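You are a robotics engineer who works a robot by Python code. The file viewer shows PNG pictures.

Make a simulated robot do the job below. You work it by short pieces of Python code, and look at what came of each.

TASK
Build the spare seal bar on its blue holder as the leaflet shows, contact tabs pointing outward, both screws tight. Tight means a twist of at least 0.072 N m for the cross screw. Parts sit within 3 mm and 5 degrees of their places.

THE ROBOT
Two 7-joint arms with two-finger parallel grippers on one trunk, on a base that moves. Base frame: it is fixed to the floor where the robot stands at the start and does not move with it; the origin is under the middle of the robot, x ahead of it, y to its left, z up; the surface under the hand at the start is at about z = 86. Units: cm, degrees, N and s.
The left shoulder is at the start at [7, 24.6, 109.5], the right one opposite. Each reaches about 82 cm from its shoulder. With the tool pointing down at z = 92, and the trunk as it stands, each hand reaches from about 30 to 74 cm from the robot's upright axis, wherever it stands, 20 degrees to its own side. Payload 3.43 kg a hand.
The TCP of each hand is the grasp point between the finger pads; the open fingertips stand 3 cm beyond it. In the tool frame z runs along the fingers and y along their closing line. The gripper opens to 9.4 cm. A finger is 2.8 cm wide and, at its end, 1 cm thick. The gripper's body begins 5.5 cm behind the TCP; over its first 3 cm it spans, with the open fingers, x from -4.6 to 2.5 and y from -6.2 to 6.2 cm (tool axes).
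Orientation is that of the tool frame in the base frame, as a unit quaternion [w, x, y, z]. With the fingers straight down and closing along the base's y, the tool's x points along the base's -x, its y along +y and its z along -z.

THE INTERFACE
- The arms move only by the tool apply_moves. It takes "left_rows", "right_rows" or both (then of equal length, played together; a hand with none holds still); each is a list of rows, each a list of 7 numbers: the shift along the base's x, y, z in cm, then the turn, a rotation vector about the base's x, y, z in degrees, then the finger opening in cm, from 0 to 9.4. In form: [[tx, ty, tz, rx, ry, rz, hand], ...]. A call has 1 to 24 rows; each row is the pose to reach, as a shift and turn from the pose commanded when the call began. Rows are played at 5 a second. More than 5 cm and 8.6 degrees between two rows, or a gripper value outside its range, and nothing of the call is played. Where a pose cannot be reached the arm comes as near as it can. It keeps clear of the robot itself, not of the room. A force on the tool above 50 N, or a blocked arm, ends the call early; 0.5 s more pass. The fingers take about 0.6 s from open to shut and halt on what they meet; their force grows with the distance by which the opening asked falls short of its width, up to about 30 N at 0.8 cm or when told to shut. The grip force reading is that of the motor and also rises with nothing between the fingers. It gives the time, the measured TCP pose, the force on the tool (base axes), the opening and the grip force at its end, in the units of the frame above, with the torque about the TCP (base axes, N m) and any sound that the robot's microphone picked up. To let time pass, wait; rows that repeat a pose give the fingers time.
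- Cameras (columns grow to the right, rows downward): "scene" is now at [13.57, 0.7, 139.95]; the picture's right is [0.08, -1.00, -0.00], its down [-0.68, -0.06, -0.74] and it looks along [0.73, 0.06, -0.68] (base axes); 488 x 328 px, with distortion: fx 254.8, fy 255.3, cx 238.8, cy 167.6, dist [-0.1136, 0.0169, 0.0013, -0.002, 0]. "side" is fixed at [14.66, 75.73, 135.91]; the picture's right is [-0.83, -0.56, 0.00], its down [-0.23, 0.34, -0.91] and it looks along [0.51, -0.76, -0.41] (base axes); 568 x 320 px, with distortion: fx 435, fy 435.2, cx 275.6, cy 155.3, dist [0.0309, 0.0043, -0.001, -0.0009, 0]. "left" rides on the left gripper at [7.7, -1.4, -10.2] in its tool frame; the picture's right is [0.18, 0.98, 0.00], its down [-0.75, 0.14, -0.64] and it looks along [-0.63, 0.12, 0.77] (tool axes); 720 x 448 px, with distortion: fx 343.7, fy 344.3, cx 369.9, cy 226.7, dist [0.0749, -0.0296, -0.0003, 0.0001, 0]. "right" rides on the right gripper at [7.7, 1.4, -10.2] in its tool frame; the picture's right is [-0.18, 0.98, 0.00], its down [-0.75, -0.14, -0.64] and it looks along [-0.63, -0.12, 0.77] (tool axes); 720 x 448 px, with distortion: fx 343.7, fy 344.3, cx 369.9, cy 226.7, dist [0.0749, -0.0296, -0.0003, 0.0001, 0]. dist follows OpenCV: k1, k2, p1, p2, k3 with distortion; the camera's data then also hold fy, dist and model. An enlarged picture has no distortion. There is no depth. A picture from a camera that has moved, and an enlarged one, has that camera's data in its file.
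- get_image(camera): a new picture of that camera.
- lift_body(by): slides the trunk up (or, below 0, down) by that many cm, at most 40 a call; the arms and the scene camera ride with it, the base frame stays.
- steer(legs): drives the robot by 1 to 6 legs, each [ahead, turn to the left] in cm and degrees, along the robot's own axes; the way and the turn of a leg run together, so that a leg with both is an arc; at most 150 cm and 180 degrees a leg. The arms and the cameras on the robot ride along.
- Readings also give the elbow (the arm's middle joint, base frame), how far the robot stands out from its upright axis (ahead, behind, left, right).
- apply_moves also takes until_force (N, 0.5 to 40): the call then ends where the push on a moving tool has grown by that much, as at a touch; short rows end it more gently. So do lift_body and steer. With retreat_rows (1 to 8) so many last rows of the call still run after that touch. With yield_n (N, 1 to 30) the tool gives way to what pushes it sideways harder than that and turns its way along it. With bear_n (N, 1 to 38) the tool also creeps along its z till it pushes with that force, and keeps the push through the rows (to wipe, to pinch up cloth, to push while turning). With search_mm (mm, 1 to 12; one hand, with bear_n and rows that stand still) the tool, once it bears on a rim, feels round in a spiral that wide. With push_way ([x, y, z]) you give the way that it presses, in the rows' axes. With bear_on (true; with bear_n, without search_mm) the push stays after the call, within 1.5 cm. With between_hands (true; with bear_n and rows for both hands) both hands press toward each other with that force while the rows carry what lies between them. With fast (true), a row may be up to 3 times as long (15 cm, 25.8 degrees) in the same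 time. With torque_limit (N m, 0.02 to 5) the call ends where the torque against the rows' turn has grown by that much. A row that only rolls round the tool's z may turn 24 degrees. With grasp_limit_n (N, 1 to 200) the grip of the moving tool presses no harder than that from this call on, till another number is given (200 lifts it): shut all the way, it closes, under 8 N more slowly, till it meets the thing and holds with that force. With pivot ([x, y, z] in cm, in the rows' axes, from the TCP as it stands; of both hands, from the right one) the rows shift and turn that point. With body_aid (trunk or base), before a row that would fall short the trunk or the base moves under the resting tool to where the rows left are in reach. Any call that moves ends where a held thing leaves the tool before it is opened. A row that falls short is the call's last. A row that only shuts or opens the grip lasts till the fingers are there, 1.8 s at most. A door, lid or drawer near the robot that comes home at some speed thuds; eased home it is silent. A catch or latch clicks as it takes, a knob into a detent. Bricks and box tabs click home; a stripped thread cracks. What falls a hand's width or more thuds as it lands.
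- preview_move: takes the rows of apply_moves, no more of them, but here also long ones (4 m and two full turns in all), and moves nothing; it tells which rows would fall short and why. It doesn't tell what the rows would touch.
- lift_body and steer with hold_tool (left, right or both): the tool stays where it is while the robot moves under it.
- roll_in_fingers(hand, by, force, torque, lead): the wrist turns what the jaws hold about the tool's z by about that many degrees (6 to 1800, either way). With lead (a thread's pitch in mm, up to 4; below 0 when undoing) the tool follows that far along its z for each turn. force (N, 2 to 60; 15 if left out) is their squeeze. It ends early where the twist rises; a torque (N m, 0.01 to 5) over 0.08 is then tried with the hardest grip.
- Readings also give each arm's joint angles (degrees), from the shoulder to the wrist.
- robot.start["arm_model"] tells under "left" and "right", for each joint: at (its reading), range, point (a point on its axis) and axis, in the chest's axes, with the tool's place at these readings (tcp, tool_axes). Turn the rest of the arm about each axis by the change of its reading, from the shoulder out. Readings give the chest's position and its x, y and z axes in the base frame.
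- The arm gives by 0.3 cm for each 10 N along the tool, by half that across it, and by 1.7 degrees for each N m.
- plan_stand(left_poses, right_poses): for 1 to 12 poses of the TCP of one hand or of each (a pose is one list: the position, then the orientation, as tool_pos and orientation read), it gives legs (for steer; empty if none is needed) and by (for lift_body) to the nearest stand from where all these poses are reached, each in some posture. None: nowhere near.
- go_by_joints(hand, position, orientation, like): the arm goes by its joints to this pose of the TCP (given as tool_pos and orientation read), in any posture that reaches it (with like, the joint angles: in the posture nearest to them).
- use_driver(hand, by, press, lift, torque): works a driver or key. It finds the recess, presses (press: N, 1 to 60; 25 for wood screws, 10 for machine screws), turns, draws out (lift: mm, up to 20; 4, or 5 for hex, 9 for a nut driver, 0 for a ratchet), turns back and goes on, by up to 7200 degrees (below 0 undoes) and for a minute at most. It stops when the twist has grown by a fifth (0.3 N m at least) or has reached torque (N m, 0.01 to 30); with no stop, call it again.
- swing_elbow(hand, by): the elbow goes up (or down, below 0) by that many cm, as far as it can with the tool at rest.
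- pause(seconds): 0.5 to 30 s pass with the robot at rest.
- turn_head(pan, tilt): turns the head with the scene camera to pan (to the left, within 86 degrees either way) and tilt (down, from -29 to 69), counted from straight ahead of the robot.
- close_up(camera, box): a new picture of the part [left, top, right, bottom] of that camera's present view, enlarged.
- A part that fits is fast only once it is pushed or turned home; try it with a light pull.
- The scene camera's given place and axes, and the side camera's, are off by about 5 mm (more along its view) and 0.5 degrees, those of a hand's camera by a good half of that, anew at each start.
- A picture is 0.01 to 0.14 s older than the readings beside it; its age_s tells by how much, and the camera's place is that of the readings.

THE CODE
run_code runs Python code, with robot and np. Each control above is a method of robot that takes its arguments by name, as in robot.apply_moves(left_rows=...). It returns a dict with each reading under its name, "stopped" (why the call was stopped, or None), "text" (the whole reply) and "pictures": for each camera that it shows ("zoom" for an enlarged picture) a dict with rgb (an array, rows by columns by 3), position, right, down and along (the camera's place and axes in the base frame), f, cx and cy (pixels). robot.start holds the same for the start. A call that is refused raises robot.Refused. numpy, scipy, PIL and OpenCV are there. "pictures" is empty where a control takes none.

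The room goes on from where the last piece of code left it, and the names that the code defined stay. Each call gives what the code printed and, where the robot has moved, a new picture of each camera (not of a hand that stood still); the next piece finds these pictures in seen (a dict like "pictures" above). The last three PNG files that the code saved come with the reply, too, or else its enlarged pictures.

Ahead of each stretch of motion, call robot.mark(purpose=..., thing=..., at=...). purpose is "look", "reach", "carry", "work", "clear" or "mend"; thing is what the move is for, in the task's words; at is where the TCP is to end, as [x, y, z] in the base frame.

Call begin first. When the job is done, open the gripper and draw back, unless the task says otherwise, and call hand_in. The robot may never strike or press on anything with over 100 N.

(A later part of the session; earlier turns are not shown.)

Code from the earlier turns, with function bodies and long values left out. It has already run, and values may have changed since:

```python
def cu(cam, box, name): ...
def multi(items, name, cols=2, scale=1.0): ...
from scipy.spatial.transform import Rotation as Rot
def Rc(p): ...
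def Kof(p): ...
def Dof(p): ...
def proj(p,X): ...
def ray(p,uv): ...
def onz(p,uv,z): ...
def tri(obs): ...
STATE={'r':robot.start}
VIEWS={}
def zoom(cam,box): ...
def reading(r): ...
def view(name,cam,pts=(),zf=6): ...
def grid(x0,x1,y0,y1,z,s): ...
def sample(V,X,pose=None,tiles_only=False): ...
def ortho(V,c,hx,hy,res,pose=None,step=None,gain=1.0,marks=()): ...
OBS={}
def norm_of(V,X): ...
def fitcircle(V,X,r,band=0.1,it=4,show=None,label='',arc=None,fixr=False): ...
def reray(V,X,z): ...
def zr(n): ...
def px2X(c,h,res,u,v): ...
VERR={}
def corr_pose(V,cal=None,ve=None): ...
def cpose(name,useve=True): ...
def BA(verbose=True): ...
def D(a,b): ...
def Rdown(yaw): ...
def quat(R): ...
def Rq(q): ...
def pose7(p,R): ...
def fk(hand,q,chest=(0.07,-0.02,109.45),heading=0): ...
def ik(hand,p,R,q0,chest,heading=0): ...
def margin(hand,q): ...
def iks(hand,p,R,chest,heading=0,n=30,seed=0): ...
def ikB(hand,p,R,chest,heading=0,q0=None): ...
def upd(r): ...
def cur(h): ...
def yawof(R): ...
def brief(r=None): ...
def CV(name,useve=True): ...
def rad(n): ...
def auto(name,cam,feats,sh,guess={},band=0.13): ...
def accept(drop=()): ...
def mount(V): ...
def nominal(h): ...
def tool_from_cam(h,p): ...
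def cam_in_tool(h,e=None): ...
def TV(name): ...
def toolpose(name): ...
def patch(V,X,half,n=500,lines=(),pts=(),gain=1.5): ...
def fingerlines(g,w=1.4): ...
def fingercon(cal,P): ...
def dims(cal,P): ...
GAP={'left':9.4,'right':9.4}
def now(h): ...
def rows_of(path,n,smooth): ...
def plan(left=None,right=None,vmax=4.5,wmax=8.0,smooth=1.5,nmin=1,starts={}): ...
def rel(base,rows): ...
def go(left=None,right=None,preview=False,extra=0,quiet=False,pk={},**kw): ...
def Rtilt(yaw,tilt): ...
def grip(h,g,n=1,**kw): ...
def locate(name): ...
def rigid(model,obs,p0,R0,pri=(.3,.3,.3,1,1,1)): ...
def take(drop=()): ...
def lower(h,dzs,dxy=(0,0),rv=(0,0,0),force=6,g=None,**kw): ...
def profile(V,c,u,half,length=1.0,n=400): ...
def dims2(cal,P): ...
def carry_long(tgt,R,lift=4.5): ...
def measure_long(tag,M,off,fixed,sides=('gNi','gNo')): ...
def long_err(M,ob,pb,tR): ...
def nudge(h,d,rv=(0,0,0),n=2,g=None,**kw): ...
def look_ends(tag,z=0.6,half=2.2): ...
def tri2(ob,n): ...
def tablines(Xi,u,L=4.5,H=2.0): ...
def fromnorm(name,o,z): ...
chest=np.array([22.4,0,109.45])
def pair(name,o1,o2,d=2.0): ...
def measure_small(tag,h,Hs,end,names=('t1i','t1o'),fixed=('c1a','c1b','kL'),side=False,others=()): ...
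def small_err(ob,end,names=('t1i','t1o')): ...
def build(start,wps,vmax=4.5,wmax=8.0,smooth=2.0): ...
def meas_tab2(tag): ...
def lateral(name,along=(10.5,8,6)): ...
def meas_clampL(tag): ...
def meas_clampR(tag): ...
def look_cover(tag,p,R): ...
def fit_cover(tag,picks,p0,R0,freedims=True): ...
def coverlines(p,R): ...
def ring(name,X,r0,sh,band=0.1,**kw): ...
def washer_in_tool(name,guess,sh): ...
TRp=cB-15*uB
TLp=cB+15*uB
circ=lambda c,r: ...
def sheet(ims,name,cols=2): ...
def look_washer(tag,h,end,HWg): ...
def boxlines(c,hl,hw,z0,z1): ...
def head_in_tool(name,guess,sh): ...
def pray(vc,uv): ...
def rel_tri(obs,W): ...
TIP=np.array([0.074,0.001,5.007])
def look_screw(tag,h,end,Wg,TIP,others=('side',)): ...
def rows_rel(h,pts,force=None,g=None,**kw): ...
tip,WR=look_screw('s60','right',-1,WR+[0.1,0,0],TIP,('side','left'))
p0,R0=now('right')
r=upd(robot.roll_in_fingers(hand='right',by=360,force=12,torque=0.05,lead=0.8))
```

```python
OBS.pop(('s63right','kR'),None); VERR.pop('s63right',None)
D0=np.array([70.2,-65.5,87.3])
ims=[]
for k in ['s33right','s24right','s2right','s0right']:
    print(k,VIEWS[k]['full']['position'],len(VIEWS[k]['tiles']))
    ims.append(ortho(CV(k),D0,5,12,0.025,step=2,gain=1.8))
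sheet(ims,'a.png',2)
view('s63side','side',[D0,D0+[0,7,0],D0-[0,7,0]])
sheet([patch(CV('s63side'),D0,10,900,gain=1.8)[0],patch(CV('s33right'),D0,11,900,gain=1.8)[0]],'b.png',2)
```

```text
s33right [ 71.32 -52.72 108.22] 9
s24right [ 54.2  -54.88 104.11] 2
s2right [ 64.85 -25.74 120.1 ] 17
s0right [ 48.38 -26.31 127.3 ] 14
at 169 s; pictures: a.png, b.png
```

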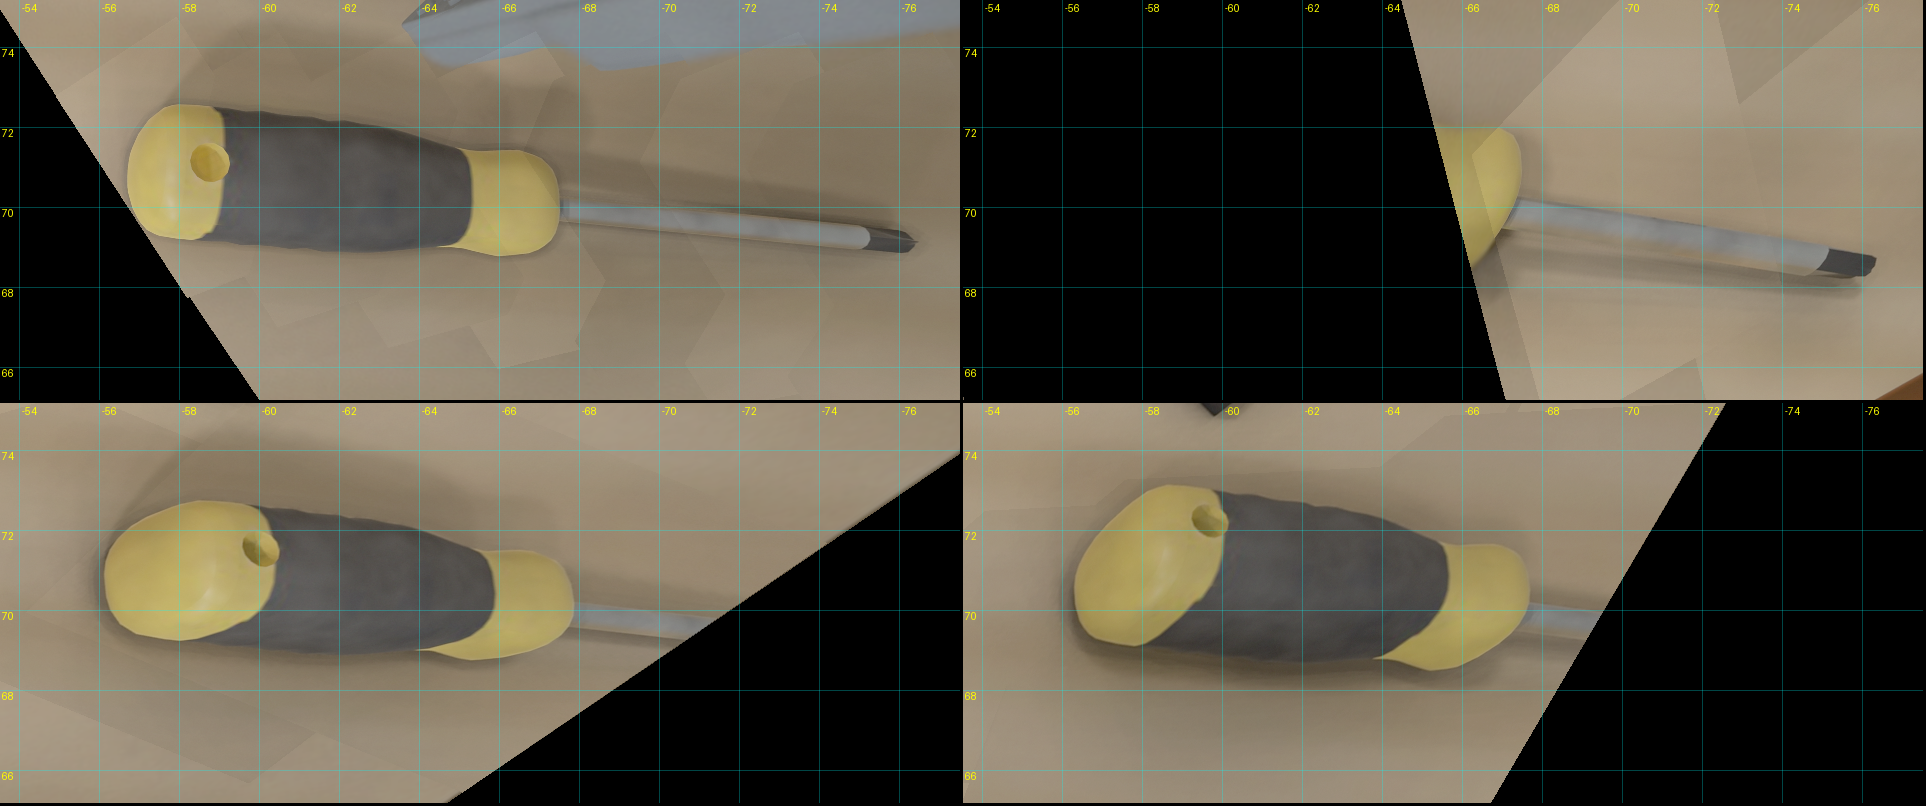

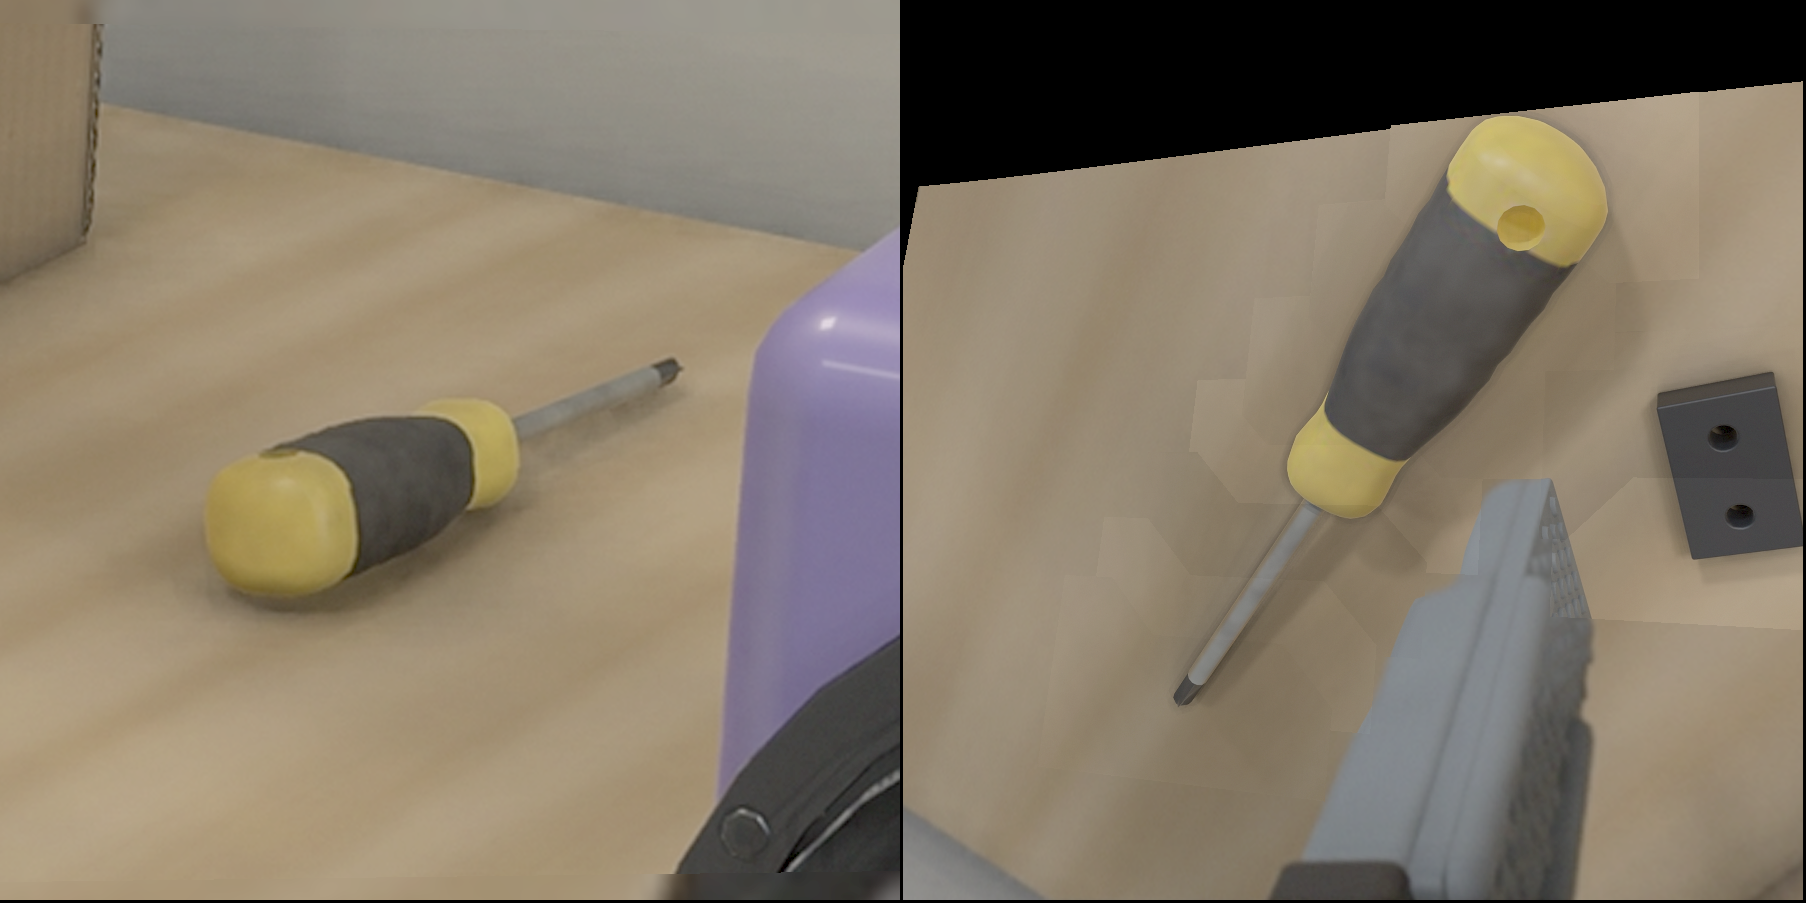

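```python
qL=np.array(STATE['r']['left_joint angles']); qR=np.array(STATE['r']['right_joint angles'])
for dz in (0,8,15):
    ch=np.array(chest)+[0,0,dz]
    print('trunk',dz)
    for nm,P in (('R',TRp),('L',TLp)):
        for yaw in (-150,-90,-30):
            q,e=ikB('left',np.array([P[0],P[1],108.5]),Rdown(yaw),ch,q0=[140,60,50,100,0,-120,0])
            print('  drive',nm,yaw,q.round(0),'%.2f'%e,fk('left',q,ch)[2][3].round(0))
def hand_poses(pL,ang,yawd=0,sep=5.4,zoff=1.9):
    """left TCP at pL; driver points to -y (turned by yawd about z), ang below the horizontal"""
    Rz=Rot.from_euler('z',yawd,degrees=True); a=np.radians(ang)
    d=Rz.apply([0,-np.cos(a),-np.sin(a)]); n=Rz.apply([0,np.sin(a),-np.cos(a)])
    RL=Rot.from_matrix(np.stack([n,np.cross(d,n),d],1)); RR=Rot.from_matrix(np.stack([d,np.cross(n,d),n],1))
    return (np.array(pL,float),RL),(np.array(pL)+sep*d-zoff*n,RR),d
for dz in (0,12):
  ch=np.array(chest)+[0,0,dz]
  for ang in (30,45,60):
    for pL in ([64,-6,108],[64,0,110]):
        (pl,RL),(pr,RR),d=hand_poses(pL,ang)
        q,e=ikB('left',pl,RL,ch,q0=[140,60,50,100,0,-120,0]); q2,e2=ikB('right',pr,RR,ch,q0=[129,16,68,115,-34,-81,22])
        print(dz,ang,pL,'L',q.round(0),'%.2f'%e,' R',q2.round(0),'%.2f'%e2)
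  q2,e2=ikB('right',np.array([70.15,-65.6,89.3]),Rdown(85),ch,q0=[129,16,68,115,-34,-81,22]); print('pick',q2.round(0),e2)
  q2,e2=ikB('left',np.array([85.11,3.12,91]),Rdown(-94),ch,q0=[140,60,50,100,0,-120,0]); print('washer',q2.round(0),e2)
```

```text
trunk 0
  drive R -150 [150.  20.  65. 111.  -9. -91. -53.] 0.00 [ 44.  32. 133.]
  drive R -90 [150.  20.  65. 111.  -9. -91.   7.] 0.00 [ 44.  32. 133.]
  drive R -30 [150.  20.  65. 111.  -9. -91.  67.] 0.00 [ 44.  32. 133.]
  drive L -150 [ 150.   77.   59.  123.  -13. -136.  -53.] 0.00 [ 35.  52. 117.]
  drive L -90 [ 150.   77.   59.  123.  -13. -136.    7.] 0.00 [ 35.  52. 117.]
  drive L -30 [ 150.   77.   59.  123.  -13. -136.   67.] 0.00 [ 35.  52. 117.]
trunk 8
  drive R -150 [147.  16.  59. 117. -20. -75. -56.] 0.00 [ 46.  30. 141.]
  drive R -90 [149.  15.  57. 117. -19. -73.   2.] 0.00 [ 46.  30. 141.]
  drive R -30 [150.  14.  56. 117. -17. -72.  60.] 0.00 [ 45.  29. 142.]
  drive L -150 [ 150.   82.   47.  130.  -32. -122.  -62.] 0.00 [ 34.  53. 122.]
  drive L -90 [ 150.   82.   47.  130.  -32. -122.   -2.] 0.00 [ 34.  53. 122.]
  drive L -30 [ 150.   82.   47.  130.  -32. -122.   58.] 0.00 [ 34.  53. 122.]
trunk 15
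  drive R -150 [128.  19.  64. 120. -41. -76. -43.] 0.00 [ 52.  32. 141.]
  drive R -90 [132.  18.  61. 120. -39. -72.  14.] 0.00 [ 52.  31. 142.]
  drive R -30 [150.   5.  48. 120. -21. -55.  53.] 0.00 [ 46.  25. 149.]
  drive L -150 [ 150.   84.   35.  133.  -48. -109.  -69.] 0.00 [ 34.  53. 127.]
  drive L -90 [ 150.   84.   35.  133.  -48. -109.   -9.] 0.00 [ 34.  53. 127.]
  drive L -30 [ 150.   84.   35.  133.  -48. -109.   51.] 0.00 [ 34.  53. 127.]
0 30 [64, -6, 108] L [140.  32.  52. 116.  18. -30. -69.] 0.00  R [150.  50.  47. 118. -15. -71. -26.] 0.00
0 30 [64, 0, 110] L [144.  43.  49. 119.  11. -39. -61.] 0.00  R [149.  39.  51. 114. -10. -66. -24.] 0.00
0 45 [64, -6, 108] L [150.  20.  47. 111.  15. -40. -53.] 0.00  R [150.  57.  40. 121.  -9. -58. -43.] 0.00
0 45 [64, 0, 110] L [149.  35.  49. 114.   2. -49. -41.] 0.00  R [141.  49.  54. 119. -13. -54. -34.] 0.00
0 60 [64, -6, 108] L [150.  15.  51. 104.   2. -54. -30.] 0.00  R [145.  62.  37. 124.   1. -49. -63.] 0.00
0 60 [64, 0, 110] L [150.  28.  53. 109.  -4. -62. -25.] 0.00  R [137.  54.  50. 123.  -2. -41. -57.] 0.00
pick [132.  63.  15.  56. -29. -86. -84.] 0.00011870351030133406
washer [109.  -4.  47.  46. -18. -89. -32.] 3.910022095267188e-05
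12 30 [64, -6, 108] L [118.  33.  54. 118.   2. -17. -78.] 0.00  R [145.  44.  33. 124. -24. -47. -42.] 0.00
12 30 [64, 0, 110] L [125.  44.  49. 122.   1. -26. -75.] 0.00  R [140.  37.  43. 121. -25. -46. -32.] 0.00
12 45 [64, -6, 108] L [129.  24.  51. 115. -16. -24. -47.] 0.00  R [139.  52.  31. 124. -14. -39. -63.] 0.00
12 45 [64, 0, 110] L [132.  38.  50. 120. -20. -33. -44.] 0.00  R [127.  50.  49. 123. -29. -38. -43.] 0.00
12 60 [64, -6, 108] L [135.  16.  51. 110. -22. -37. -26.] 0.00  R [126.  60.  36. 122.  -0. -38. -85.] 0.00
12 60 [64, 0, 110] L [136.  30.  52. 116. -27. -45. -24.] 0.00  R [113.  56.  55. 123. -17. -31. -67.] 0.00
pick [ 109.   55.   11.   49.  -13.  -67. -100.] 0.0005415502845971666
washer [ 91.  -4.  55.  39. -37. -83. -33.] 9.005704494514001e-05
at 169 s; pictures: none, as the robot has not moved
```

```python
p0,R0=now('right'); pl0,Rl0=now('left')
DG=np.array([70.15,-65.6,87.4]); W1=np.array([85.11,3.12,88.03])
wr=[(p0+[0,0,3.0],R0,1.7,1.5),(p0+[1.5,-4,7],Rdown(-65),2.2),(np.array([63,-22,103]),Rdown(-10),3.0),(np.array([67.5,-46,102]),Rdown(45),4.2),(DG+[0,1.5,10],Rdown(82),4.8),(DG+[0,0,8],Rdown(85),4.8,2.0)]
wl=[(np.array([57,38,104]),Rtilt(-90,18),4.0,2.2),(np.array([61,17,102]),Rtilt(-93,4),3.2,3.2),(np.array([69,5,100]),Rdown(-94),2.6,3.5),(np.array([82,3.1,97]),Rdown(-94),2.2,3.5),(W1+[0,0,6],Rdown(-94),2.2,2.0),(W1+[0,0,4.5],Rdown(-94),2.2,1.2)]
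st,rows=go(left=wl,right=wr,preview=True)
for i in range(0,len(rows['left']),2): print(i,rows['left'][i][0].round(1),rows['right'][i][0].round(1),round(yawof(rows['right'][i][1])))
```

```text
26 rows: every row is in reach
0 [ 55.9  46.3 104. ] [57.3  1.3 95.4] -83
2 [ 56.4  42.6 104. ] [57.5  0.7 98.2] -80
4 [ 56.9  38.5 104. ] [ 58.8  -2.8 101.4] -66
6 [ 57.9  33.2 103.5] [ 60.   -8.  102.2] -50
8 [ 59.   27.5 103. ] [ 61.1 -13.4 102.5] -34
10 [ 60.1  21.8 102.5] [ 62.3 -18.9 102.8] -19
12 [ 61.6  16.2 101.9] [ 63.5 -24.9 102.9] -3
14 [ 65.  11. 101.] [ 64.8 -31.7 102.6] 12
16 [ 68.7   5.9 100.1] [ 66.1 -38.5 102.3] 28
18 [74.3  4.2 98.8] [ 67.4 -45.3 101.9] 43
20 [80.4  3.3 97.3] [ 68.5 -52.8 100.3] 59
22 [84.   3.1 95.1] [ 69.6 -60.4  98.3] 74
24 [85.1  3.1 92.9] [ 70.2 -65.2  96. ] 84
at 169 s; pictures: scene, side
```

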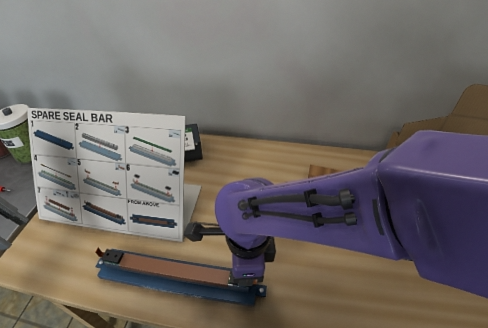

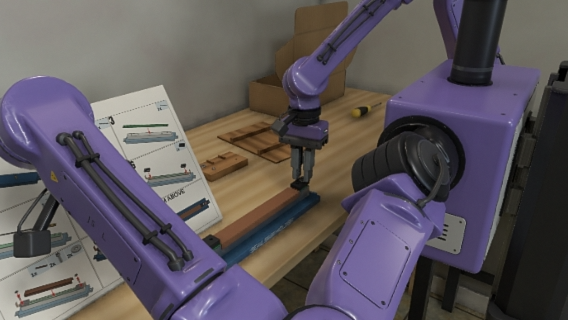

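```python
wr=[(p0+[0,0,2.6],Rdown(-76),1.7,2.0),(p0+[1.5,-4,7],Rdown(-60),2.2),(np.array([63,-22,103]),Rdown(-10),3.0),(np.array([67.5,-46,102]),Rdown(45),4.2),(DG+[0,0,8.5],Rdown(85),4.8)]
wl=[(np.array([57,38,104]),Rtilt(-90,18),4.0,2.0),(np.array([61,17,102]),Rtilt(-93,4),3.2,2.6),(np.array([69,5,100]),Rdown(-94),2.6,2.6),(np.array([77,3.3,98.5]),Rdown(-94),2.2,2.2)]
robot.mark(purpose='reach',thing='washer (left hand) and screwdriver (right hand)',at=[85.1,3.1,91.0])
st,rows,n=plan(wl,wr,wmax=8.3); print(n)
r=go(left=wl,right=wr,pk=dict(wmax=8.3))
print(r['left_elbow'],r['right_elbow'])
```

```text
24
t 175.0 stopped None
  left [77.18, 3.12, 98.43] yaw -94.05 z [ 0.004 -0.002 -1.   ] gap 2.29 grip 0.1 F [0.5, -0.6, -0.2] T [-0.03, 0.0, -0.01] q [115.9, 13.5, 66.2, 75.8, -31.6, -96.9, -10.1]
  right [70.03, -65.74, 95.72] yaw 84.89 z [ 0.002  0.004 -1.   ] gap 4.85 grip 0.1 F [0.2, -0.2, -0.2] T [0.01, -0.01, 0.0] q [127.5, 70.9, 43.6, 55.4, -40.4, -106.9, -71.5]
   ["left joints allow a turn about the tool's z of: [200.0, -220.0]", "right joints allow a turn about the tool's z of: [280.0, -100.0]"]
   left 24 rows; at [77.041  3.326 98.462] yaw -93.99 miss [ 0.041  0.026 -0.038] [-0.136 -0.213  0.013]
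   right 24 rows; at [ 70.111 -65.57   95.812] yaw 84.79 miss [-0.039  0.03  -0.088] [ 0.226 -0.06  -0.206]
[55.92, 29.05, 121.4] [39.43, -51.57, 115.12]
at 175 s; pictures: scene, right, left, side
```

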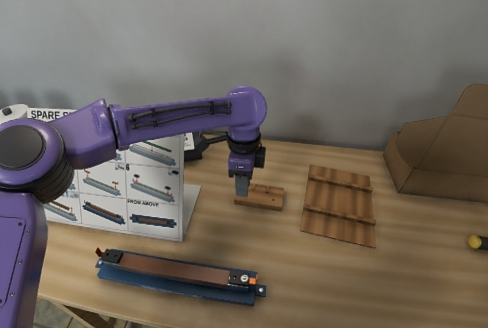

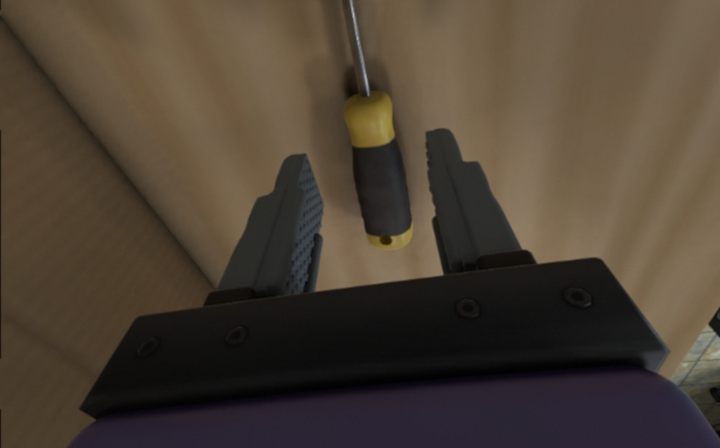

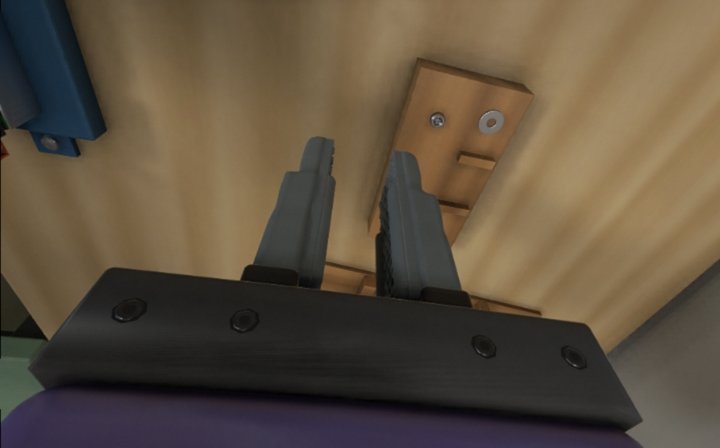

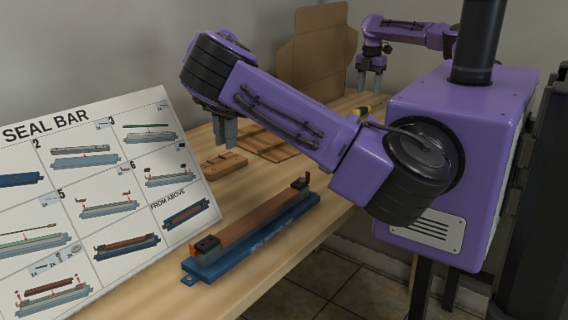

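```python
sh=[]
view('s64left','left',[W1,[81.85,2.96,88.3]])
Xw,rr,e=fitcircle(CV('s64left'),W1+[0,0,.03],0.74,band=0.3,it=2); Xw,rr,e=fitcircle(CV('s64left'),Xw,0.745,band=0.06,show=sh,label='w'); print(Xw,rr,e)
Xs,rr,e=fitcircle(CV('s64left'),Xw*[1,1,0]+[-3.28,-0.14,88.3],0.366,band=0.08,show=sh,label='s'); print(Xs,rr,e)
view('s64right','right',[DG+[0.09*k,k,0] for k in (-10,-7,-4,-1,2,5,8)])
view('s64scene','scene',[[76.5,12.5,109],[60,-60,90],DG+[0,8,0]]); view('s64side','side',[DG,DG+[0,7,0],DG-[0,7,0],TLp])
tp,tR=toolpose('s64left'); camc=tp+tR.apply([7.7,-1.4,-10.2])
sheet(sh+[patch(CV('s64scene'),camc,8,700,pts=[camc,camc+[0,2,0],camc+[0,4,0],[80.5,16.5,110]],gain=2)[0]],'a.png',3)
sheet([ortho(CV('s64right'),np.array([70.2,-65.5,87.45]),4,12,0.0125,step=1,gain=1.8)],'b.png',1)
```

```text
[85.067  3.26  88.06 ] 0.7462064311603842 0.0014355464518652772
[81.791  3.052 88.3  ] 0.3248886498408904 0.008426078588275876
at 175 s; pictures: a.png, b.png
```

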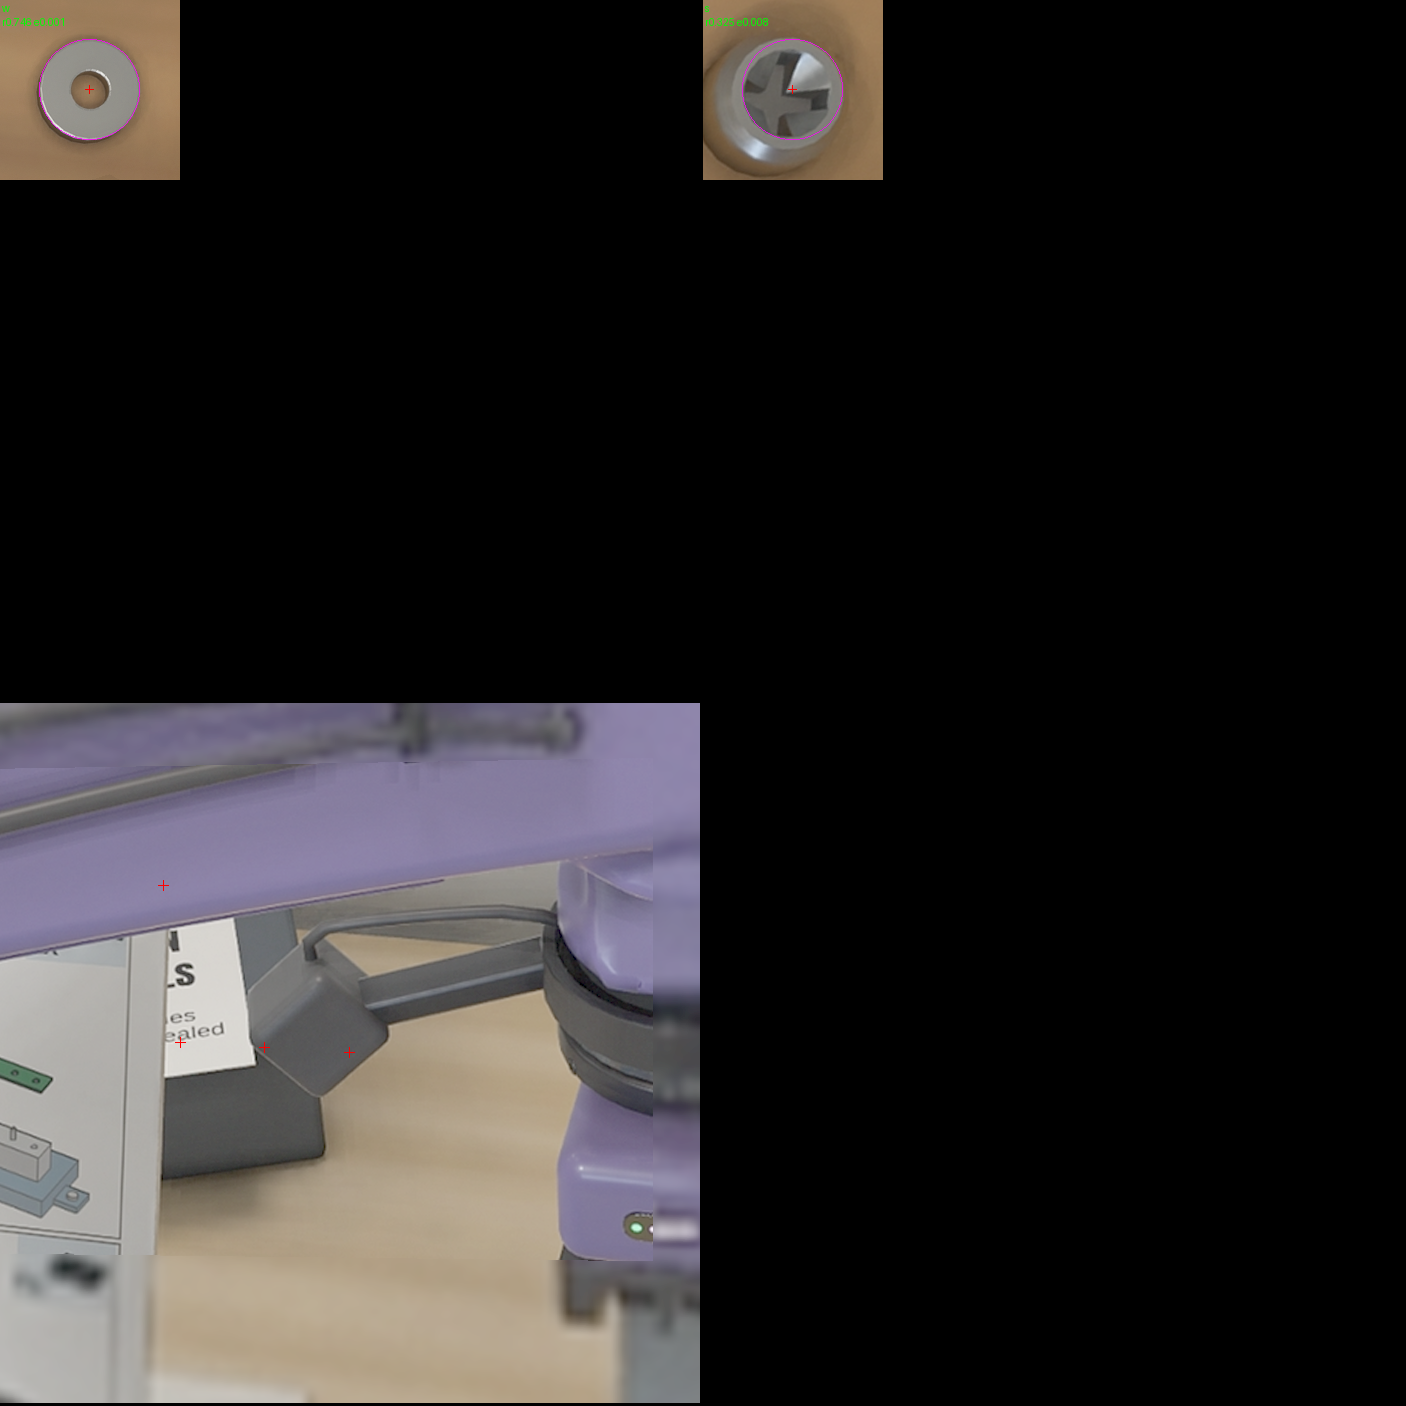

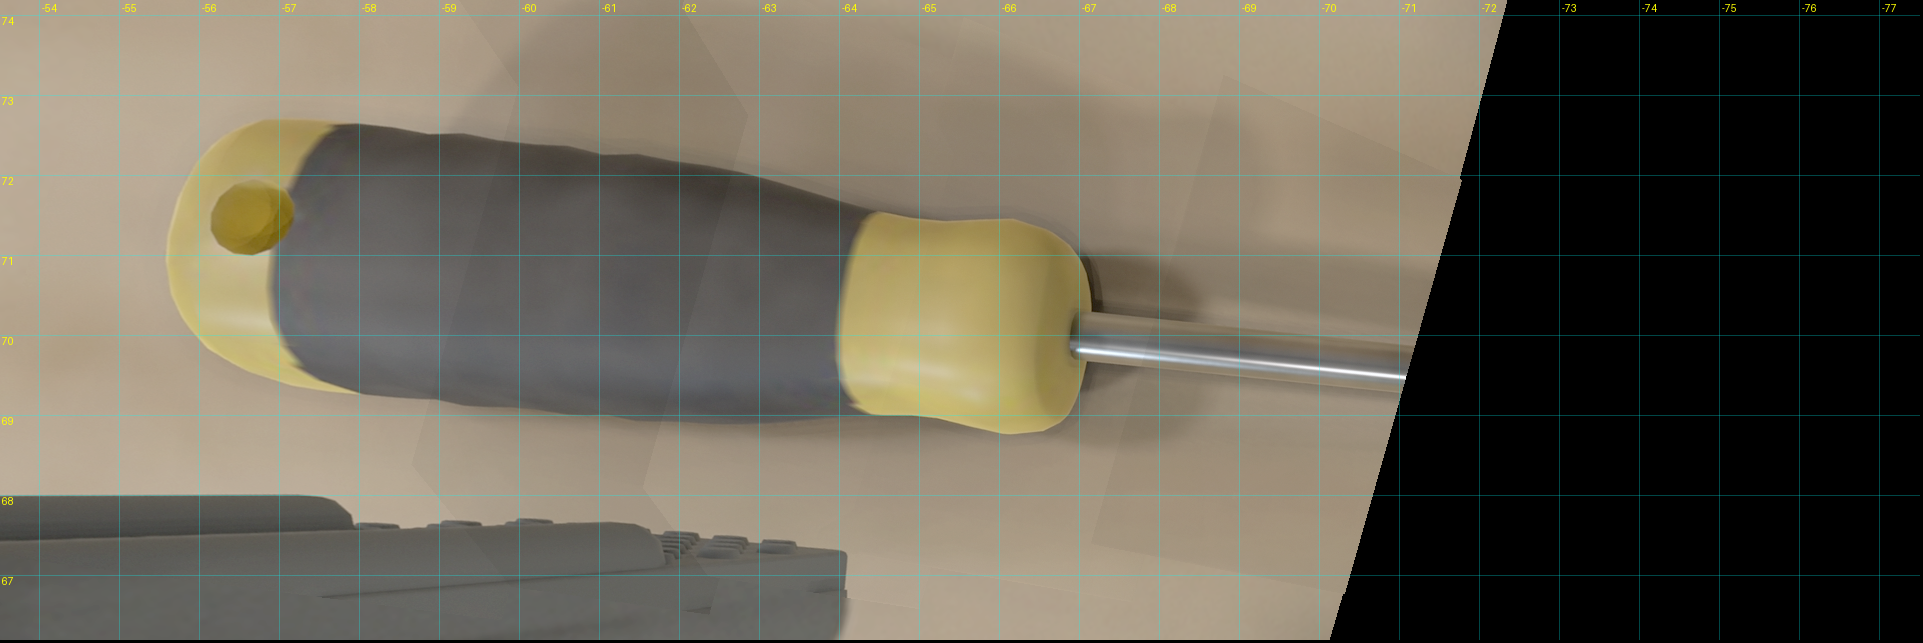

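```python
W1=np.array([85.07,3.24,88.06]); S1=np.array([81.80,3.07,88.3])
DG=np.array([70.18,-65.5,87.4]); RD=Rdown(84.2)
wl=[(W1+[-2.0,0,7.2],Rdown(-94),2.2,2.6),(W1+[0,0,5.2],Rdown(-94),2.2,1.8),(W1+[0,0,4.2],Rdown(-94),2.2,0.8)]
wr=[(DG+[0,0,4],RD,4.6,1.5),(DG+[0,0,1.95],RD,4.2,0.8)]
r=go(left=wl,right=wr)
print(r['left_elbow'])
sh=[]
view('s65left','left',[W1]); tp,tR=toolpose('s65left')
HW,HWs=washer_in_tool('s65left',tR.inv().apply(W1-tp),sh); print('world offset',tR.apply(HW),tR.apply(HWs))
view('s65right','right',[DG+[0.09*k,k,0] for k in (-10,-7,-4,-1,2,5)])
tp,tR=toolpose('s65right')
sheet(sh+[ortho(CV('s65right'),np.array([70.2,-67.5,87.4]),4,10,0.0125,step=1,gain=1.8,marks=[tp])],'b.png',1)
```

```text
t 177.4 stopped None
  left [85.06, 3.07, 92.56] yaw -94.13 z [ 0.  0. -1.] gap 2.29 grip 0.1 F [0.7, 0.4, -0.6] T [-0.01, -0.02, -0.01] q [103.0, 0.8, 63.8, 45.9, -32.5, -97.7, -24.5]
  right [70.32, -65.63, 89.56] yaw 84.73 z [-0.004  0.004 -1.   ] gap 4.16 grip 0.0 F [1.5, 0.9, -0.1] T [-0.01, -0.02, 0.0] q [119.9, 70.8, 41.7, 55.7, -41.9, -95.4, -76.8]
   ["left joints allow a turn about the tool's z of: [160.0, -220.0]", "right joints allow a turn about the tool's z of: [280.0, -100.0]"]
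   left 8 rows; at [85.014  3.172 92.445] yaw -93.98 miss [-0.056 -0.068  0.185] [-0.046  0.11   0.018]
   right 8 rows; at [ 70.246 -65.582  89.543] yaw 84.57 miss [ 0.066 -0.082  0.193] [0.151 0.186 0.372]
[57.93, 22.49, 115.39]
s65left washer [-0.03   0.134  4.384] r 0.748 e 0.001 hole [-0.03   0.134  4.384] r 0.284 by size [0.036 0.125 4.263]
world offset [ 0.124 -0.042 -4.385] [ 0.119  0.024 -4.263]
at 177 s; pictures: scene, right, left, side, b.png
```

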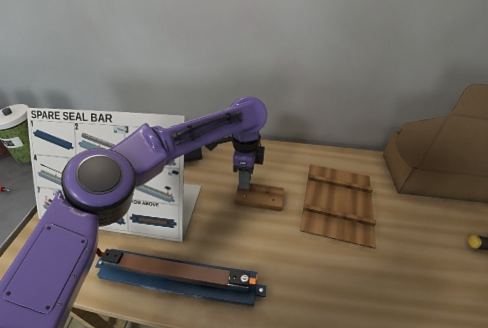

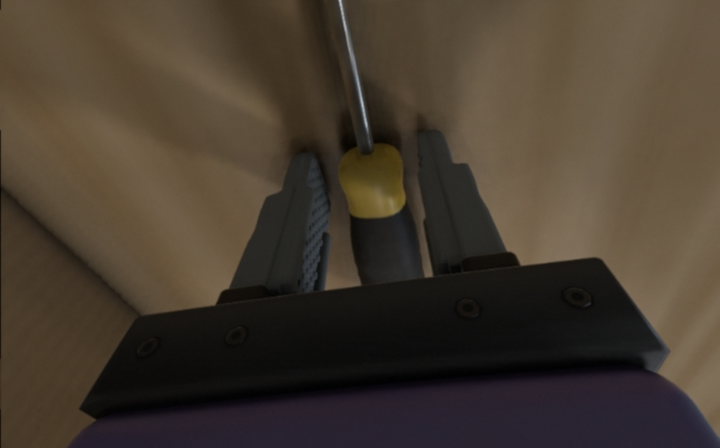

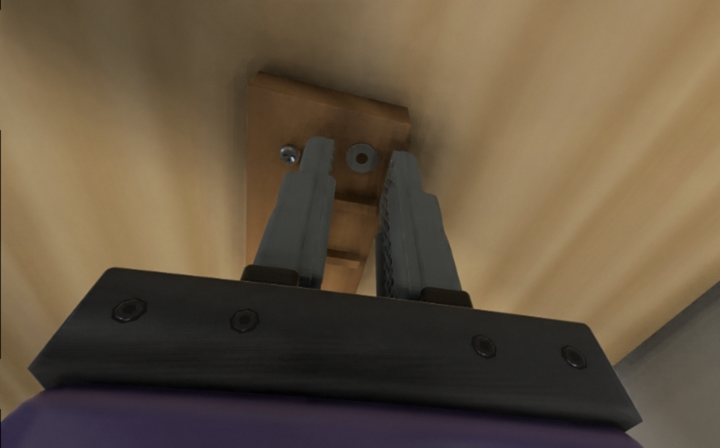

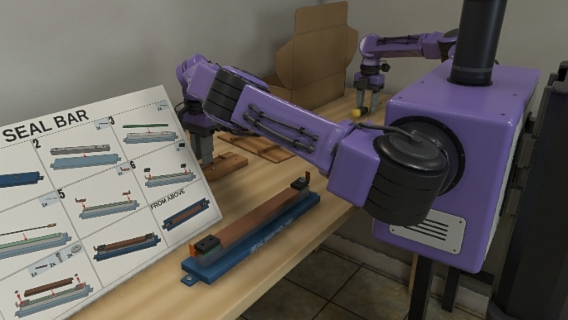

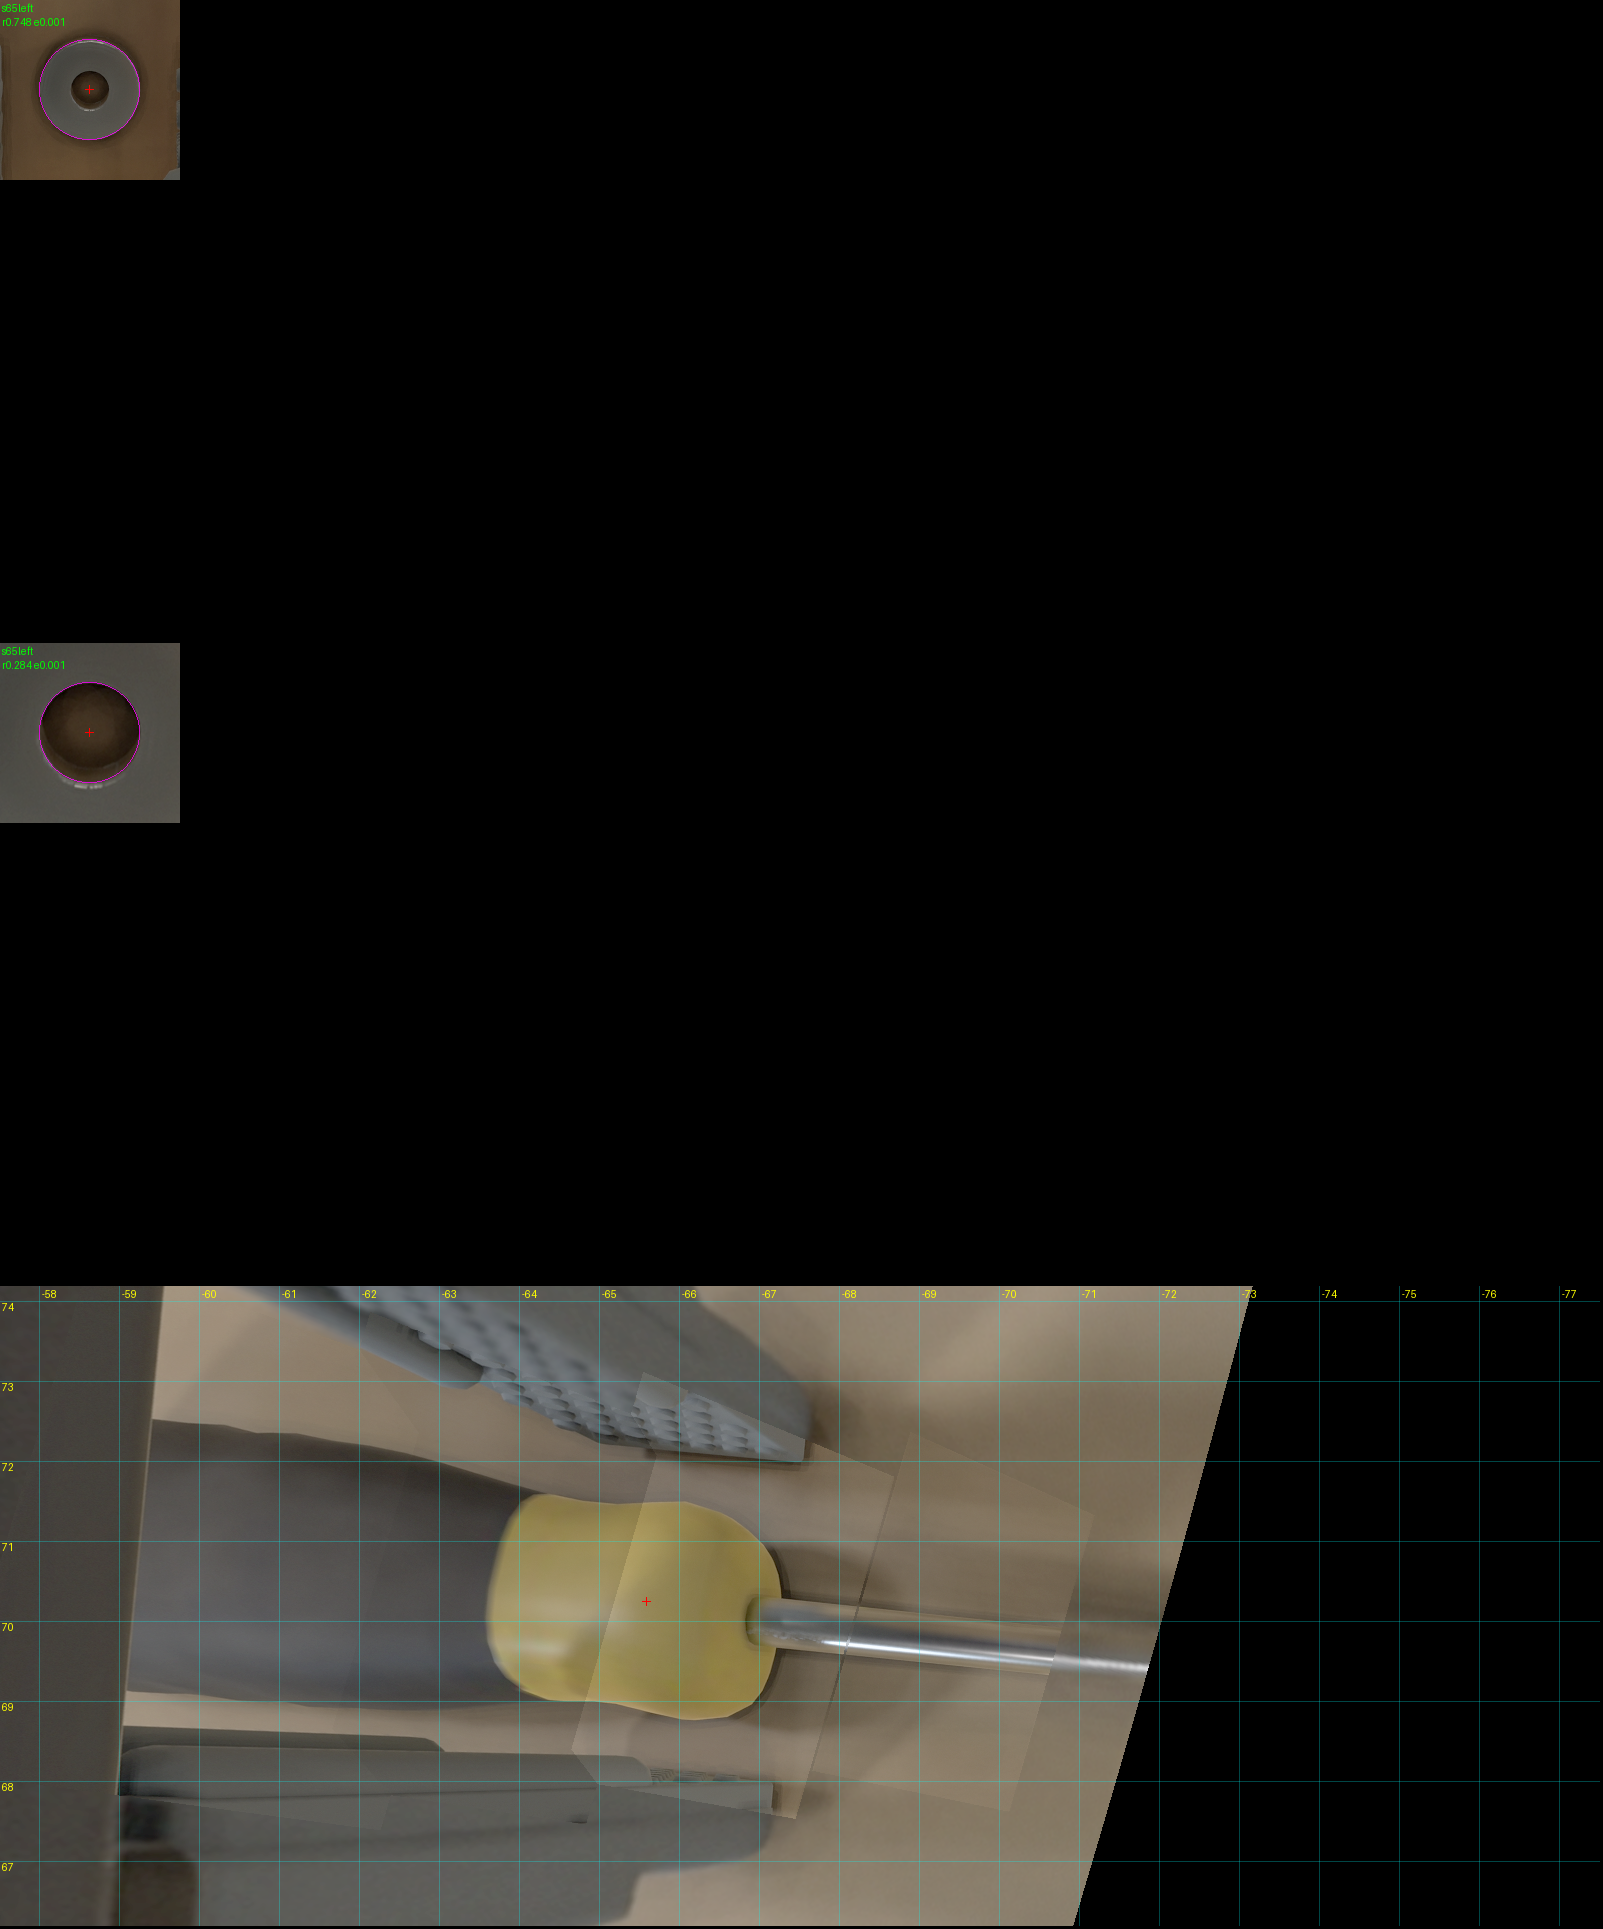

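```python
DPICK=toolpose('s65right')
r=lower('left',[0.5,0.95,1.2,1.35,1.47,1.58,1.68],dxy=(0.12,0.0),force=2.5)
sh=[]
view('s66left','left',[W1]); tp,tR=toolpose('s66left')
HW,HWs=washer_in_tool('s66left',np.array([0,0,2.97]),sh); print('world offset',tR.apply(HW),tR.apply(HWs))
sheet(sh+[patch(TV('s66left'),np.array([0,0,2.97]),2.0,600,pts=[[0,0,2.97]],gain=2.2)[0]],'a.png',3)
```

```text
t 179.6 stopped stopped in row 7 (left hand): the force on the tool changed by as much as was asked; the commanded pose now lies on the row's line, as far along as the tool got
  left [85.4, 3.07, 90.96] yaw -93.97 z [ 0.  0. -1.] gap 2.29 grip 0.0 F [-1.1, 0.6, 1.0] T [0.02, -0.03, 0.02] q [100.9, 0.6, 65.0, 44.8, -34.9, -97.1, -24.8]
  right [70.31, -65.62, 89.57] yaw 84.73 z [-0.004  0.004 -1.   ] gap 4.16 grip 0.0 F [-0.4, -0.5, -0.5] T [0.02, -0.01, -0.02] q [120.1, 70.8, 41.7, 55.7, -41.9, -95.6, -76.7]
   ["left joints allow a turn about the tool's z of: [160.0, -220.0]", "stopped in row 7 (left hand): the force on the tool changed by as much as was asked; the commanded pose now lies on the row's line, as far along as the tool got"]
   cam-based [85.118  3.175 90.897] yaw -93.86 [-0.  0. -1.]
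s66left washer [-0.094 -0.037  2.97 ] r 0.753 e 0.001 hole [-0.093 -0.037  2.97 ] r 0.286 by size [ 0.017 -0.051  2.786]
world offset [-0.044 -0.09  -2.97 ] [-0.05   0.021 -2.786]
at 180 s; pictures: scene, left, side, a.png
```

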